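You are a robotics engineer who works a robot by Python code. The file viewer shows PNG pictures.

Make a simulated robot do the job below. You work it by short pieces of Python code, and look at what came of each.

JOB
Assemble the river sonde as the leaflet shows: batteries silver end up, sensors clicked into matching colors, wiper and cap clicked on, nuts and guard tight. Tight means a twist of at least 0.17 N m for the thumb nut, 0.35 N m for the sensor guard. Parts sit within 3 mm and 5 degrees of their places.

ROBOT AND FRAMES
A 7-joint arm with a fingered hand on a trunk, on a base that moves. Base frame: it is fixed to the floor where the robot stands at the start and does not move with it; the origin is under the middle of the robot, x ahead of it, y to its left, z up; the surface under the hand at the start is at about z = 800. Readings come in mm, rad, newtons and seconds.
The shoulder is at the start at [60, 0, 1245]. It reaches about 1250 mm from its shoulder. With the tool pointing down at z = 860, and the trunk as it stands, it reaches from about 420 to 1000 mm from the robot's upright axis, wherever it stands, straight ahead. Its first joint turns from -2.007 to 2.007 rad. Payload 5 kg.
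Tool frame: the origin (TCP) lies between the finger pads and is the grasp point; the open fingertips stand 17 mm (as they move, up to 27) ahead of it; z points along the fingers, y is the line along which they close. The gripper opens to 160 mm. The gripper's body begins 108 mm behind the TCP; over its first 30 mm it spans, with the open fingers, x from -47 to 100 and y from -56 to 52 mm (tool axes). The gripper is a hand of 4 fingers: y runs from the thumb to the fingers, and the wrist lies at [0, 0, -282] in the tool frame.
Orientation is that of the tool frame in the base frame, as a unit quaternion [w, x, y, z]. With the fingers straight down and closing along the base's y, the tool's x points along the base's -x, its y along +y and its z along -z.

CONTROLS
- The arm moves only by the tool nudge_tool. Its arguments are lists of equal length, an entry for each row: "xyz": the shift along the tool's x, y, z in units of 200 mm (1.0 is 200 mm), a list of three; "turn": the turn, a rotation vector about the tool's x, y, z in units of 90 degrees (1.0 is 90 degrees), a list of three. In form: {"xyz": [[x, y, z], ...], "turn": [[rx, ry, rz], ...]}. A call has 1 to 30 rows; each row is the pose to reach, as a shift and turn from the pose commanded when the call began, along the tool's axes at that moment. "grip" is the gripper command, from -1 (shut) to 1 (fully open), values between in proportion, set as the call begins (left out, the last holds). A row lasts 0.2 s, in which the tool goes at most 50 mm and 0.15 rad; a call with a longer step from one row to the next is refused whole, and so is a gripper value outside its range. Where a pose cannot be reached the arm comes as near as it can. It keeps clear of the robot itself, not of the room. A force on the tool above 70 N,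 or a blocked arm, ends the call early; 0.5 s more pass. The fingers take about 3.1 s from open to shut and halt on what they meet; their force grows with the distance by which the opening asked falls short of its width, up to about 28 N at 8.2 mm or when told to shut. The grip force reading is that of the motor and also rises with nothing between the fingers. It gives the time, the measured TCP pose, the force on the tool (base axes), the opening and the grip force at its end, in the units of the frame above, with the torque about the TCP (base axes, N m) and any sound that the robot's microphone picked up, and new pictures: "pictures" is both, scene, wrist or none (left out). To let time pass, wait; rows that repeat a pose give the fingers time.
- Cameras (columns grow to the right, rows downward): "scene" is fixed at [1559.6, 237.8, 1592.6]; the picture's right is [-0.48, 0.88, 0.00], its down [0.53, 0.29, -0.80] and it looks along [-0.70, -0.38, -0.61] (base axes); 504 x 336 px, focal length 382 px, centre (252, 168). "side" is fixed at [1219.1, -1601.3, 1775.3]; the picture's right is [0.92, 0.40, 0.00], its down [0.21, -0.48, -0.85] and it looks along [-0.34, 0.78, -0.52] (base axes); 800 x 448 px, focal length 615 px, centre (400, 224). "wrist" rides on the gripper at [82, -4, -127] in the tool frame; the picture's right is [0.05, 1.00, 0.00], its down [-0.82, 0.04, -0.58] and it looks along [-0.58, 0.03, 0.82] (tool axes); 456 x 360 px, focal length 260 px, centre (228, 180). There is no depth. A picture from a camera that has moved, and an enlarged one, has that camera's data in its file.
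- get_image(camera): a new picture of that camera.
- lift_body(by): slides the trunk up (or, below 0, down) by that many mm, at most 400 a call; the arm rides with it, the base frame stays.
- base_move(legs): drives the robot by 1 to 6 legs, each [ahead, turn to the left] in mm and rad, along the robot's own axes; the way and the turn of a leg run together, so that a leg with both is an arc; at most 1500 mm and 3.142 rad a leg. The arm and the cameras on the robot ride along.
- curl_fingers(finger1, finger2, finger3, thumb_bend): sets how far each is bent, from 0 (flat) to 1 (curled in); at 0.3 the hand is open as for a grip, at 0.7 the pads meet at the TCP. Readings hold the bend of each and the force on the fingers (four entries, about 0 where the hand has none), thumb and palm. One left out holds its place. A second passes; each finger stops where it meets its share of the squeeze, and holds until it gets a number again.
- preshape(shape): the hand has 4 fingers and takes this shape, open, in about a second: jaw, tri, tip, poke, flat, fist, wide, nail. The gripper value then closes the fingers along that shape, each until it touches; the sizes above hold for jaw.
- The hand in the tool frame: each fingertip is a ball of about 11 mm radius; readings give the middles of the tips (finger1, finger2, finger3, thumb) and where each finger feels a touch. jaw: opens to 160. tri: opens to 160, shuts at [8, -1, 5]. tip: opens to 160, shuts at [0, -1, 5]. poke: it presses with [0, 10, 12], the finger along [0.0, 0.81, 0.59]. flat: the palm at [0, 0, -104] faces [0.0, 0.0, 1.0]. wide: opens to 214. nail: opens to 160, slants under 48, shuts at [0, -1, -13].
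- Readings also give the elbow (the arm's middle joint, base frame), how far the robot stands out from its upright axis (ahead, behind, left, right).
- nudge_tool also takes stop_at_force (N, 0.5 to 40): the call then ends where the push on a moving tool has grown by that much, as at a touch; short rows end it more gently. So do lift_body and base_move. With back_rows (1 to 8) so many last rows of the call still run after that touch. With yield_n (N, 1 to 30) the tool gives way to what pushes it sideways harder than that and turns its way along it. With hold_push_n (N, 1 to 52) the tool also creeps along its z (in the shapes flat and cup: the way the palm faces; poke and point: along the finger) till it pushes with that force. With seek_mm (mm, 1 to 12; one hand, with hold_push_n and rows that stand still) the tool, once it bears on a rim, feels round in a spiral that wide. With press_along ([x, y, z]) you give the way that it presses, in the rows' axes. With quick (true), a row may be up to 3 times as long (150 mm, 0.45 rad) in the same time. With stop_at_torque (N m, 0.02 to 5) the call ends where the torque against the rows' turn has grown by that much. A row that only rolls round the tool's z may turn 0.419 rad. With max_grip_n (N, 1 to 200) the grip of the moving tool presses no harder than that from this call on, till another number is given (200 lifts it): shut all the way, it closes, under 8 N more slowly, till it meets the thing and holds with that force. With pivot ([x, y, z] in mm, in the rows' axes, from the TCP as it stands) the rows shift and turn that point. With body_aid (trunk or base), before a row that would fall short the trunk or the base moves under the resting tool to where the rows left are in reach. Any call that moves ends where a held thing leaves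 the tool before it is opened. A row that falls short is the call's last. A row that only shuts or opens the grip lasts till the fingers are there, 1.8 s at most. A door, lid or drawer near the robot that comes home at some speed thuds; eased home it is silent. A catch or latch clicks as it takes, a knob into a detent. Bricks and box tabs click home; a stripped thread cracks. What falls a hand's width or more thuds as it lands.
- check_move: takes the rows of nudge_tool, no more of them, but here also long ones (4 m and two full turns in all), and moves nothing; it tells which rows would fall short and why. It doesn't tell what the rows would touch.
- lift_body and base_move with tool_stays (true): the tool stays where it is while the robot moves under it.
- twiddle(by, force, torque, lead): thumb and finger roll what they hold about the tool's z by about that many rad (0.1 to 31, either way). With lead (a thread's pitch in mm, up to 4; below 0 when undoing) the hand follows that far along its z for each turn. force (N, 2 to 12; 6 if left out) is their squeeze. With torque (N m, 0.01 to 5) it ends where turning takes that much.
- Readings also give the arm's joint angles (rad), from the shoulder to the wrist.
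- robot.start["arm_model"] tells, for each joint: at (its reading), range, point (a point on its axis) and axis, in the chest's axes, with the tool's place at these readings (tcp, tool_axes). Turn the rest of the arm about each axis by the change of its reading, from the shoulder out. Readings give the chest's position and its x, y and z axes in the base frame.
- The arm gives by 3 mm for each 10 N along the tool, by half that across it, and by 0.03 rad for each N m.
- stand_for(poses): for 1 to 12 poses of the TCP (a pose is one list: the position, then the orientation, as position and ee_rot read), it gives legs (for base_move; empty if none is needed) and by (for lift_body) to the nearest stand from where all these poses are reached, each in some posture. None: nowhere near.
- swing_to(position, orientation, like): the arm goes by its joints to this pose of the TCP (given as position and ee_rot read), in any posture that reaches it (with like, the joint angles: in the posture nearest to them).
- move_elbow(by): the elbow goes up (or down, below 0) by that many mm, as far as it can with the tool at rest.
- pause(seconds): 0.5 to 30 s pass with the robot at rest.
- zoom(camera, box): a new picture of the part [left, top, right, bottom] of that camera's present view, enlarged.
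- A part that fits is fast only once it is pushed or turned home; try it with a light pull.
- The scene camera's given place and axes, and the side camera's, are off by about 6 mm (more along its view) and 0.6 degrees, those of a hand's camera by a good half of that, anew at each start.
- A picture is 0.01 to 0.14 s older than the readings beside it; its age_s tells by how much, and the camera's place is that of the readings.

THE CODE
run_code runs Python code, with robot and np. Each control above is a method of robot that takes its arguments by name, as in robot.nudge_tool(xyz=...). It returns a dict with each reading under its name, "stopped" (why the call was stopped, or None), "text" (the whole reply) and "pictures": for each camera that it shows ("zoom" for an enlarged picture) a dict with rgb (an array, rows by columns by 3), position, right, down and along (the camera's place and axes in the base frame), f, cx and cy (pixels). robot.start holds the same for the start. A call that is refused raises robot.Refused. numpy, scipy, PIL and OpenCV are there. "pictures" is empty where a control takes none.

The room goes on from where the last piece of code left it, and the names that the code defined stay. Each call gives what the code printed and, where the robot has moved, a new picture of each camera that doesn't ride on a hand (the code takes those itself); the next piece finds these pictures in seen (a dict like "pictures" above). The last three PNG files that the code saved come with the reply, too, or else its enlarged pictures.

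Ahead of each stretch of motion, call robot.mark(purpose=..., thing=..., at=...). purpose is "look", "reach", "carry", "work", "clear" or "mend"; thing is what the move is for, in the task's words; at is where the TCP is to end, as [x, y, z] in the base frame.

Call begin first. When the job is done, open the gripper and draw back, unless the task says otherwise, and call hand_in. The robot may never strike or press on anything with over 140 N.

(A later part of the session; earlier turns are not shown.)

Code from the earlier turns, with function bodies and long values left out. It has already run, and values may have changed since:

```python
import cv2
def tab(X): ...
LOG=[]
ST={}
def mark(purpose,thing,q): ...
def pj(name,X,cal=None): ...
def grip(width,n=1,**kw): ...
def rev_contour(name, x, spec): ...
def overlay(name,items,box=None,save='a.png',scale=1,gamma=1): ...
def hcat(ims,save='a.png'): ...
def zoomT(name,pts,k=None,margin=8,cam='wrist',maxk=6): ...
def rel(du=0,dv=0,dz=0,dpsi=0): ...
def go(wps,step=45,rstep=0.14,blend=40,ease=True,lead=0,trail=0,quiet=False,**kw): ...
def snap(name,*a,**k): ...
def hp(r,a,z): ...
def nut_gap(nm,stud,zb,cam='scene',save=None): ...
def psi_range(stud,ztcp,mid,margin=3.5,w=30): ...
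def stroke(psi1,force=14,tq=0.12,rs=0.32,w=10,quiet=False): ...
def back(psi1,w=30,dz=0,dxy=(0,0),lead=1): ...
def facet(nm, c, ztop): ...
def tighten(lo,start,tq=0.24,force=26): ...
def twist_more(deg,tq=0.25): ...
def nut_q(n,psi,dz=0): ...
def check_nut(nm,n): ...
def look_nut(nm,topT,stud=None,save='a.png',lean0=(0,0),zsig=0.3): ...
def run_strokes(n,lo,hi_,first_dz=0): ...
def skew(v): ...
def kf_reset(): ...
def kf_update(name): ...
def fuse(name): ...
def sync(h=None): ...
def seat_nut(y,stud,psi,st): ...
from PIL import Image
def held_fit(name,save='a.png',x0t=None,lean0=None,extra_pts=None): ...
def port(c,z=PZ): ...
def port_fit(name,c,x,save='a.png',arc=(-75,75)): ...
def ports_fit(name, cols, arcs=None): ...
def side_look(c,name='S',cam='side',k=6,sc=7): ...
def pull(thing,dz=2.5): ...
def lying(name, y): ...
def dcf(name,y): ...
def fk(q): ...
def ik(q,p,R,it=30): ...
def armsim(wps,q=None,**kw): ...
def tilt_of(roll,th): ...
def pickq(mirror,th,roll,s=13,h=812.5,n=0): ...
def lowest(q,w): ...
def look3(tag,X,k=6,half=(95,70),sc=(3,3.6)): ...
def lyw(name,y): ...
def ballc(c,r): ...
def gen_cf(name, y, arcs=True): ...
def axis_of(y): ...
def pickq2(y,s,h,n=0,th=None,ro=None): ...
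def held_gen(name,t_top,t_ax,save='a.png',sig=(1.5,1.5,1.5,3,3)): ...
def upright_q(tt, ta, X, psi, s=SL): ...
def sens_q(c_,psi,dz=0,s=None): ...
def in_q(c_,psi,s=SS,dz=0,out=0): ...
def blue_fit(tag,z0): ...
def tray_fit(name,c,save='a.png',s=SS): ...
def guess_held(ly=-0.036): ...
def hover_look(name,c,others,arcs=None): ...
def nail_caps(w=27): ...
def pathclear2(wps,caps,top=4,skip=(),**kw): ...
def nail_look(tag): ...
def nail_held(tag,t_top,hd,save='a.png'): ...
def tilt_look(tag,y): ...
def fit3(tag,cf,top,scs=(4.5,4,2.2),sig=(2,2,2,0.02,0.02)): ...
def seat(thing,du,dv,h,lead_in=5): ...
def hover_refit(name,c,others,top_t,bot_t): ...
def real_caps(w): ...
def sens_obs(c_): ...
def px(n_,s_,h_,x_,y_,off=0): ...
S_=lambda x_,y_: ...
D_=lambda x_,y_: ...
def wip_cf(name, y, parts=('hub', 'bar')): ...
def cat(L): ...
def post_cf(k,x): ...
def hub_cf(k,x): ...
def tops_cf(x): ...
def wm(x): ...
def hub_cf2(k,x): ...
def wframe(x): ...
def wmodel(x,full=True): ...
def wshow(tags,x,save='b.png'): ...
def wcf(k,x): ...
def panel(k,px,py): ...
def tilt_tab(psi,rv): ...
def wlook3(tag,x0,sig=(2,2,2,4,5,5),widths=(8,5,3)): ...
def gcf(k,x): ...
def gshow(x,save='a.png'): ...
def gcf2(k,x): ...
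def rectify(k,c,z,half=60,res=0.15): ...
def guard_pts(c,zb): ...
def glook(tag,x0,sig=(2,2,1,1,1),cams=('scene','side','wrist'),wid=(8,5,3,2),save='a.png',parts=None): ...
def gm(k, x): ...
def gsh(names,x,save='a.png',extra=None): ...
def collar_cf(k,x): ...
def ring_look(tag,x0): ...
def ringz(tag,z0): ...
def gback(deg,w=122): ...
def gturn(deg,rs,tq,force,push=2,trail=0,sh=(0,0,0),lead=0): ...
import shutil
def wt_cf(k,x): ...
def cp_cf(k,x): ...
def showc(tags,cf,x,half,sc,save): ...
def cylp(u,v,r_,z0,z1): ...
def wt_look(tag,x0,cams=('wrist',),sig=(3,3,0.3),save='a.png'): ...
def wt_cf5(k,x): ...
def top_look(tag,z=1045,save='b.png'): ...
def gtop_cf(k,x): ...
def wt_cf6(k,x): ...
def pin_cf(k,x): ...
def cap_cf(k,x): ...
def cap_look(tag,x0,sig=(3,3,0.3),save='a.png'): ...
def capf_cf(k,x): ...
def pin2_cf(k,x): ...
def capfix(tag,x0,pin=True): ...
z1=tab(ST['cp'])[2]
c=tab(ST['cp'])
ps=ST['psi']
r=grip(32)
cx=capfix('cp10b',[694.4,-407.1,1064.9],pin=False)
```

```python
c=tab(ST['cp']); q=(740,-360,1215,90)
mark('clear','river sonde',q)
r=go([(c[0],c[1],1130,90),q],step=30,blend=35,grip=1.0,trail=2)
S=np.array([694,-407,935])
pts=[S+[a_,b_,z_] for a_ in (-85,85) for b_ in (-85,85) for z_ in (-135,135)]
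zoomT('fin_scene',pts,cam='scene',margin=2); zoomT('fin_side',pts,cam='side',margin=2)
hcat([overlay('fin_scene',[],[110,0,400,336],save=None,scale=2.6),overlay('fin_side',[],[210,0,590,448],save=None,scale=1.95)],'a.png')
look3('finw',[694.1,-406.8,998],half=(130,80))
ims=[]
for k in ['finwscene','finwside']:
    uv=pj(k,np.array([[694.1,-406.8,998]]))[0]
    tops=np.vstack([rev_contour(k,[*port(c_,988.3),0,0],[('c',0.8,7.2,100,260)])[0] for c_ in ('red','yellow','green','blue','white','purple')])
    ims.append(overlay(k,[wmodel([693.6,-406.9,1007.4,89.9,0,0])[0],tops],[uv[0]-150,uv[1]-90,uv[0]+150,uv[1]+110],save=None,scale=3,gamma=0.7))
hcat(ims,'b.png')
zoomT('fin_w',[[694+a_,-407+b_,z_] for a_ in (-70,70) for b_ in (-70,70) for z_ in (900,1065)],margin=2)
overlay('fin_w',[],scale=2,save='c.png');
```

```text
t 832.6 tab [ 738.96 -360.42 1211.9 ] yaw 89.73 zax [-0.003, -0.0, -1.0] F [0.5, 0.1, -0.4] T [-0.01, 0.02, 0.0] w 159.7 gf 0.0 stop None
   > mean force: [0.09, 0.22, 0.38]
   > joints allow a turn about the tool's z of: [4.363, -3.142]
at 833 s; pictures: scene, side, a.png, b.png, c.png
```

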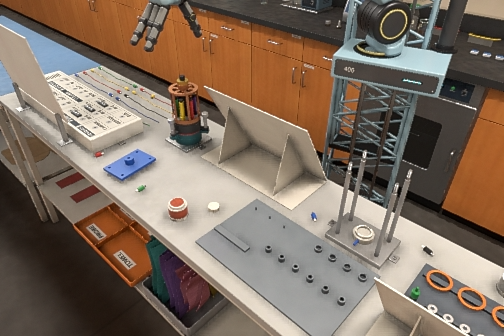

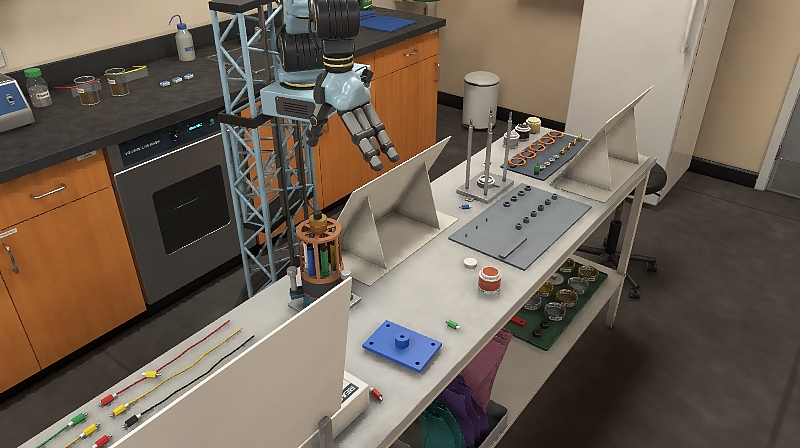

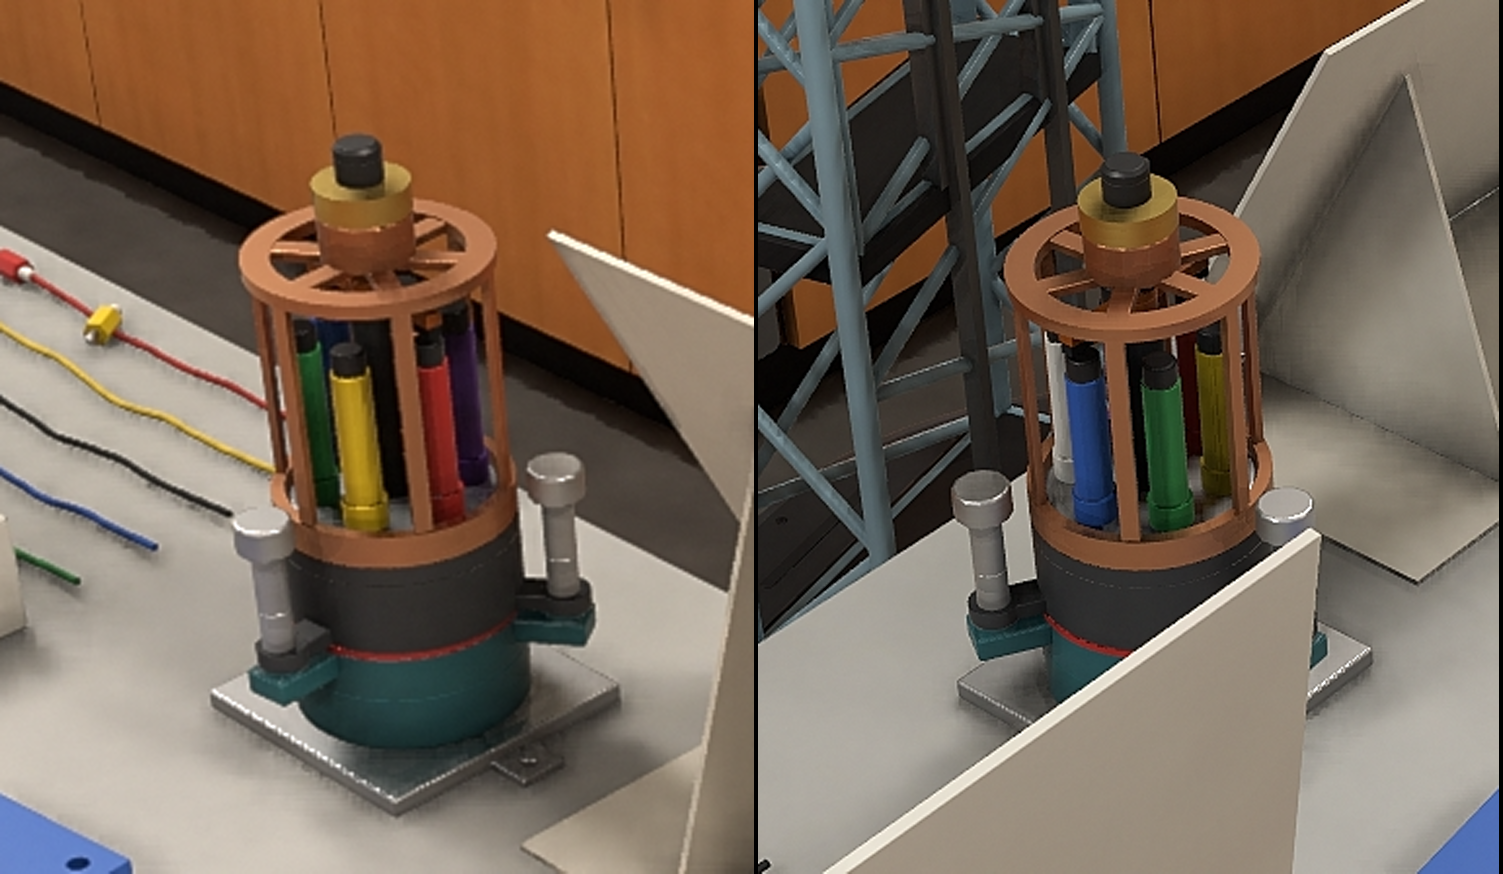

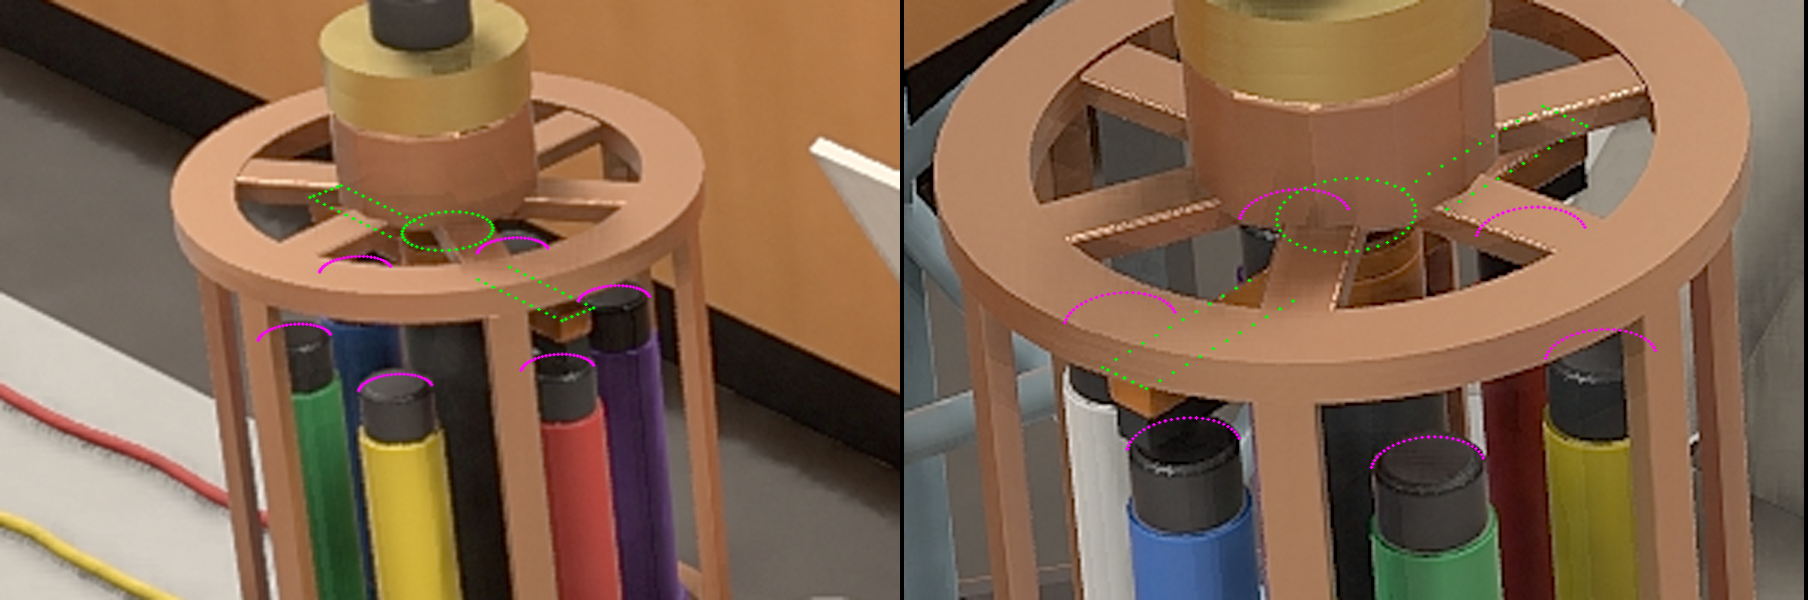

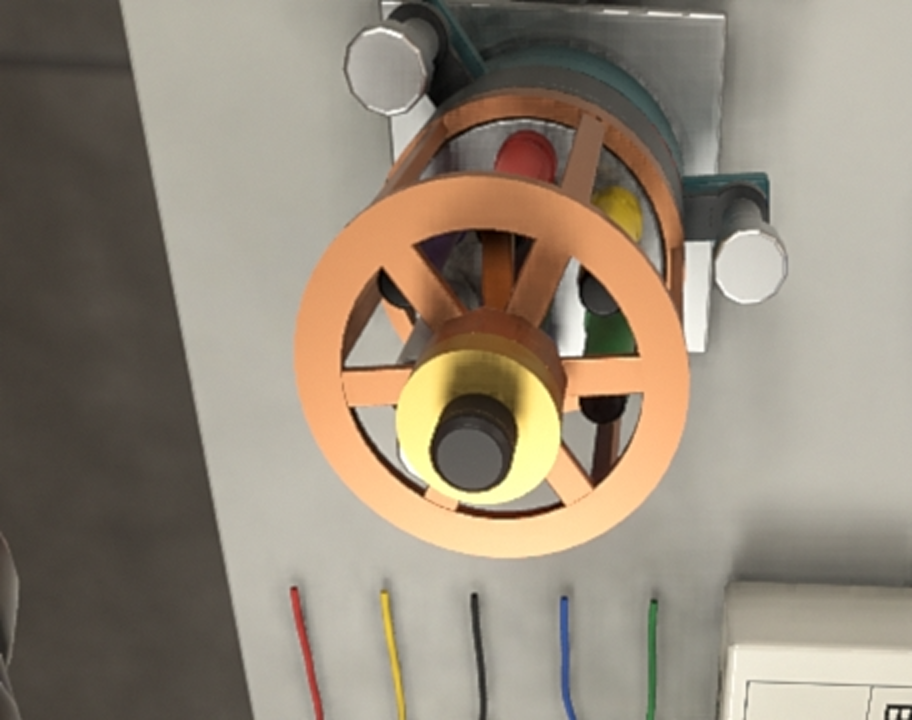

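```python
for t in LOG:
    if t and 'heard' in t:
        d=dict(l.split(': ',1) for l in t.split('\n') if ': ' in l); print(d['time_s'],d['heard'])
ims=[]
for cam in ('scene','side'):
    a0=robot.start['pictures'].get(cam); 
    b0=robot.get_image(camera=cam)['pictures'][cam]['rgb']
    if a0 is None: print('no start',cam); continue
    s=900/b0.shape[1]
    ims.append(np.hstack([cv2.resize(x_,None,fx=s,fy=s,interpolation=cv2.INTER_CUBIC) for x_ in (a0['rgb'],b0)]))
Image.fromarray(np.vstack(ims)).save('a.png')
look3('cpF',[694.2,-407.1,1062],half=(110,70)); cx=capfix('cpF',[694.4,-407.1,1064.9],pin=False); xr=ringz('grF',899.4)
```

```text
457.6 snap
523.1 snap
525.0 pop
528.3 snap
541.7 thud
585.7 snap
611.5 snap
633.6 snap
655.9 snap
689.4 snap
693.1 pop
717.5 snap
824.7 snap
cap [ 694.69 -406.88 1065.06] {'cpFscene': 0.24, 'cpFside': 0.25}
ring [ 693.66 -406.7   899.4 ] {'grFscene': 0.25, 'grFside': 0.26}
at 833 s; pictures: a.png, b.png
```

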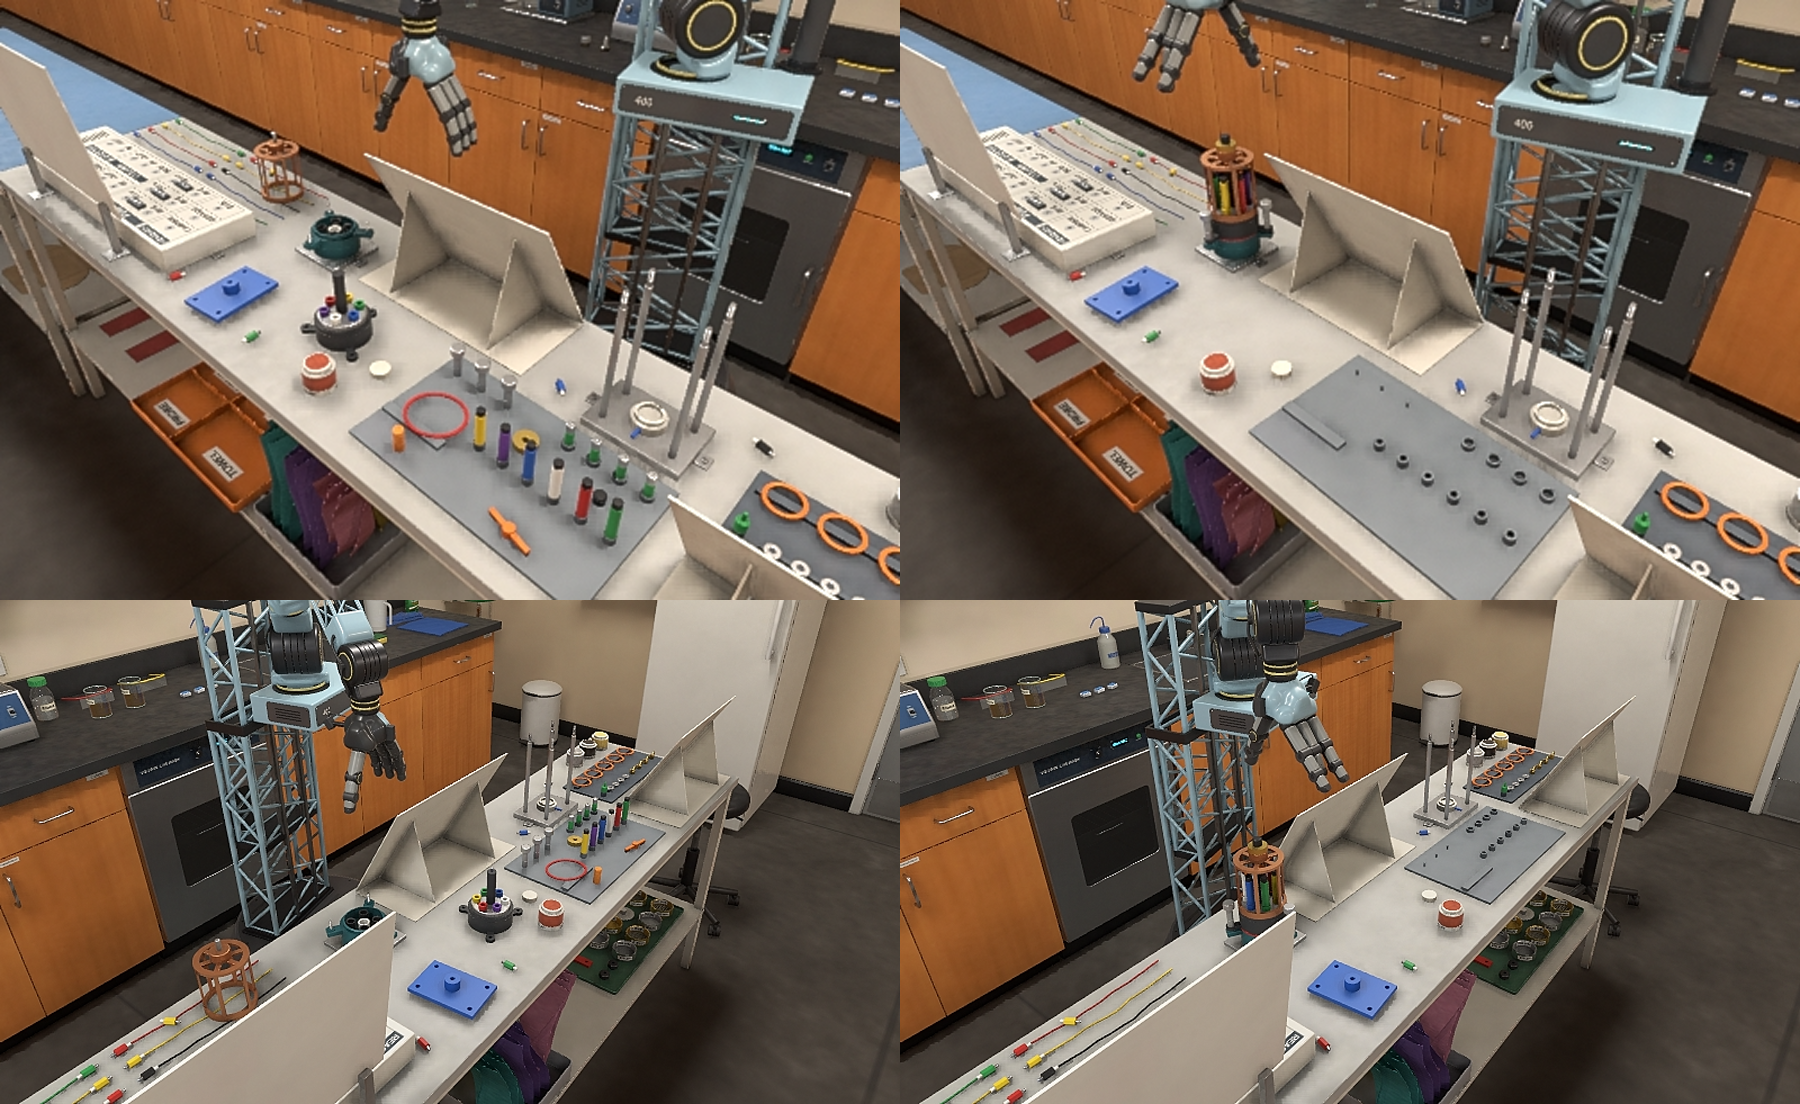

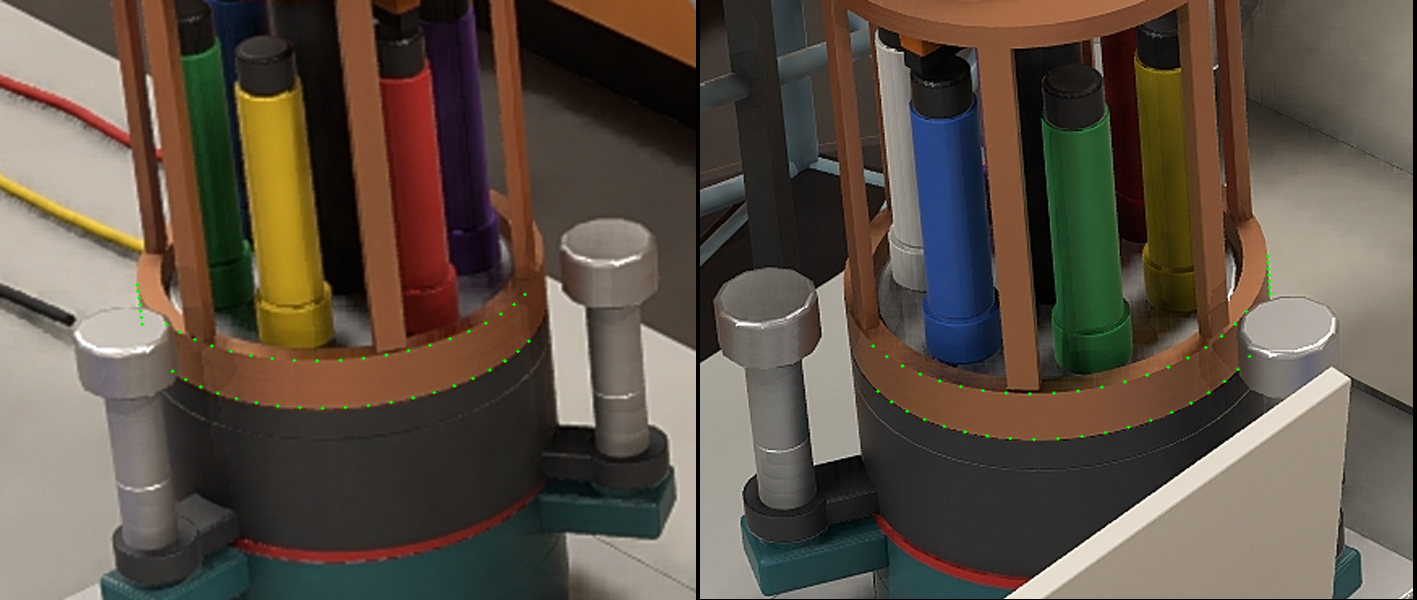

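Request:
hand_in()

```text
Handed in.
```

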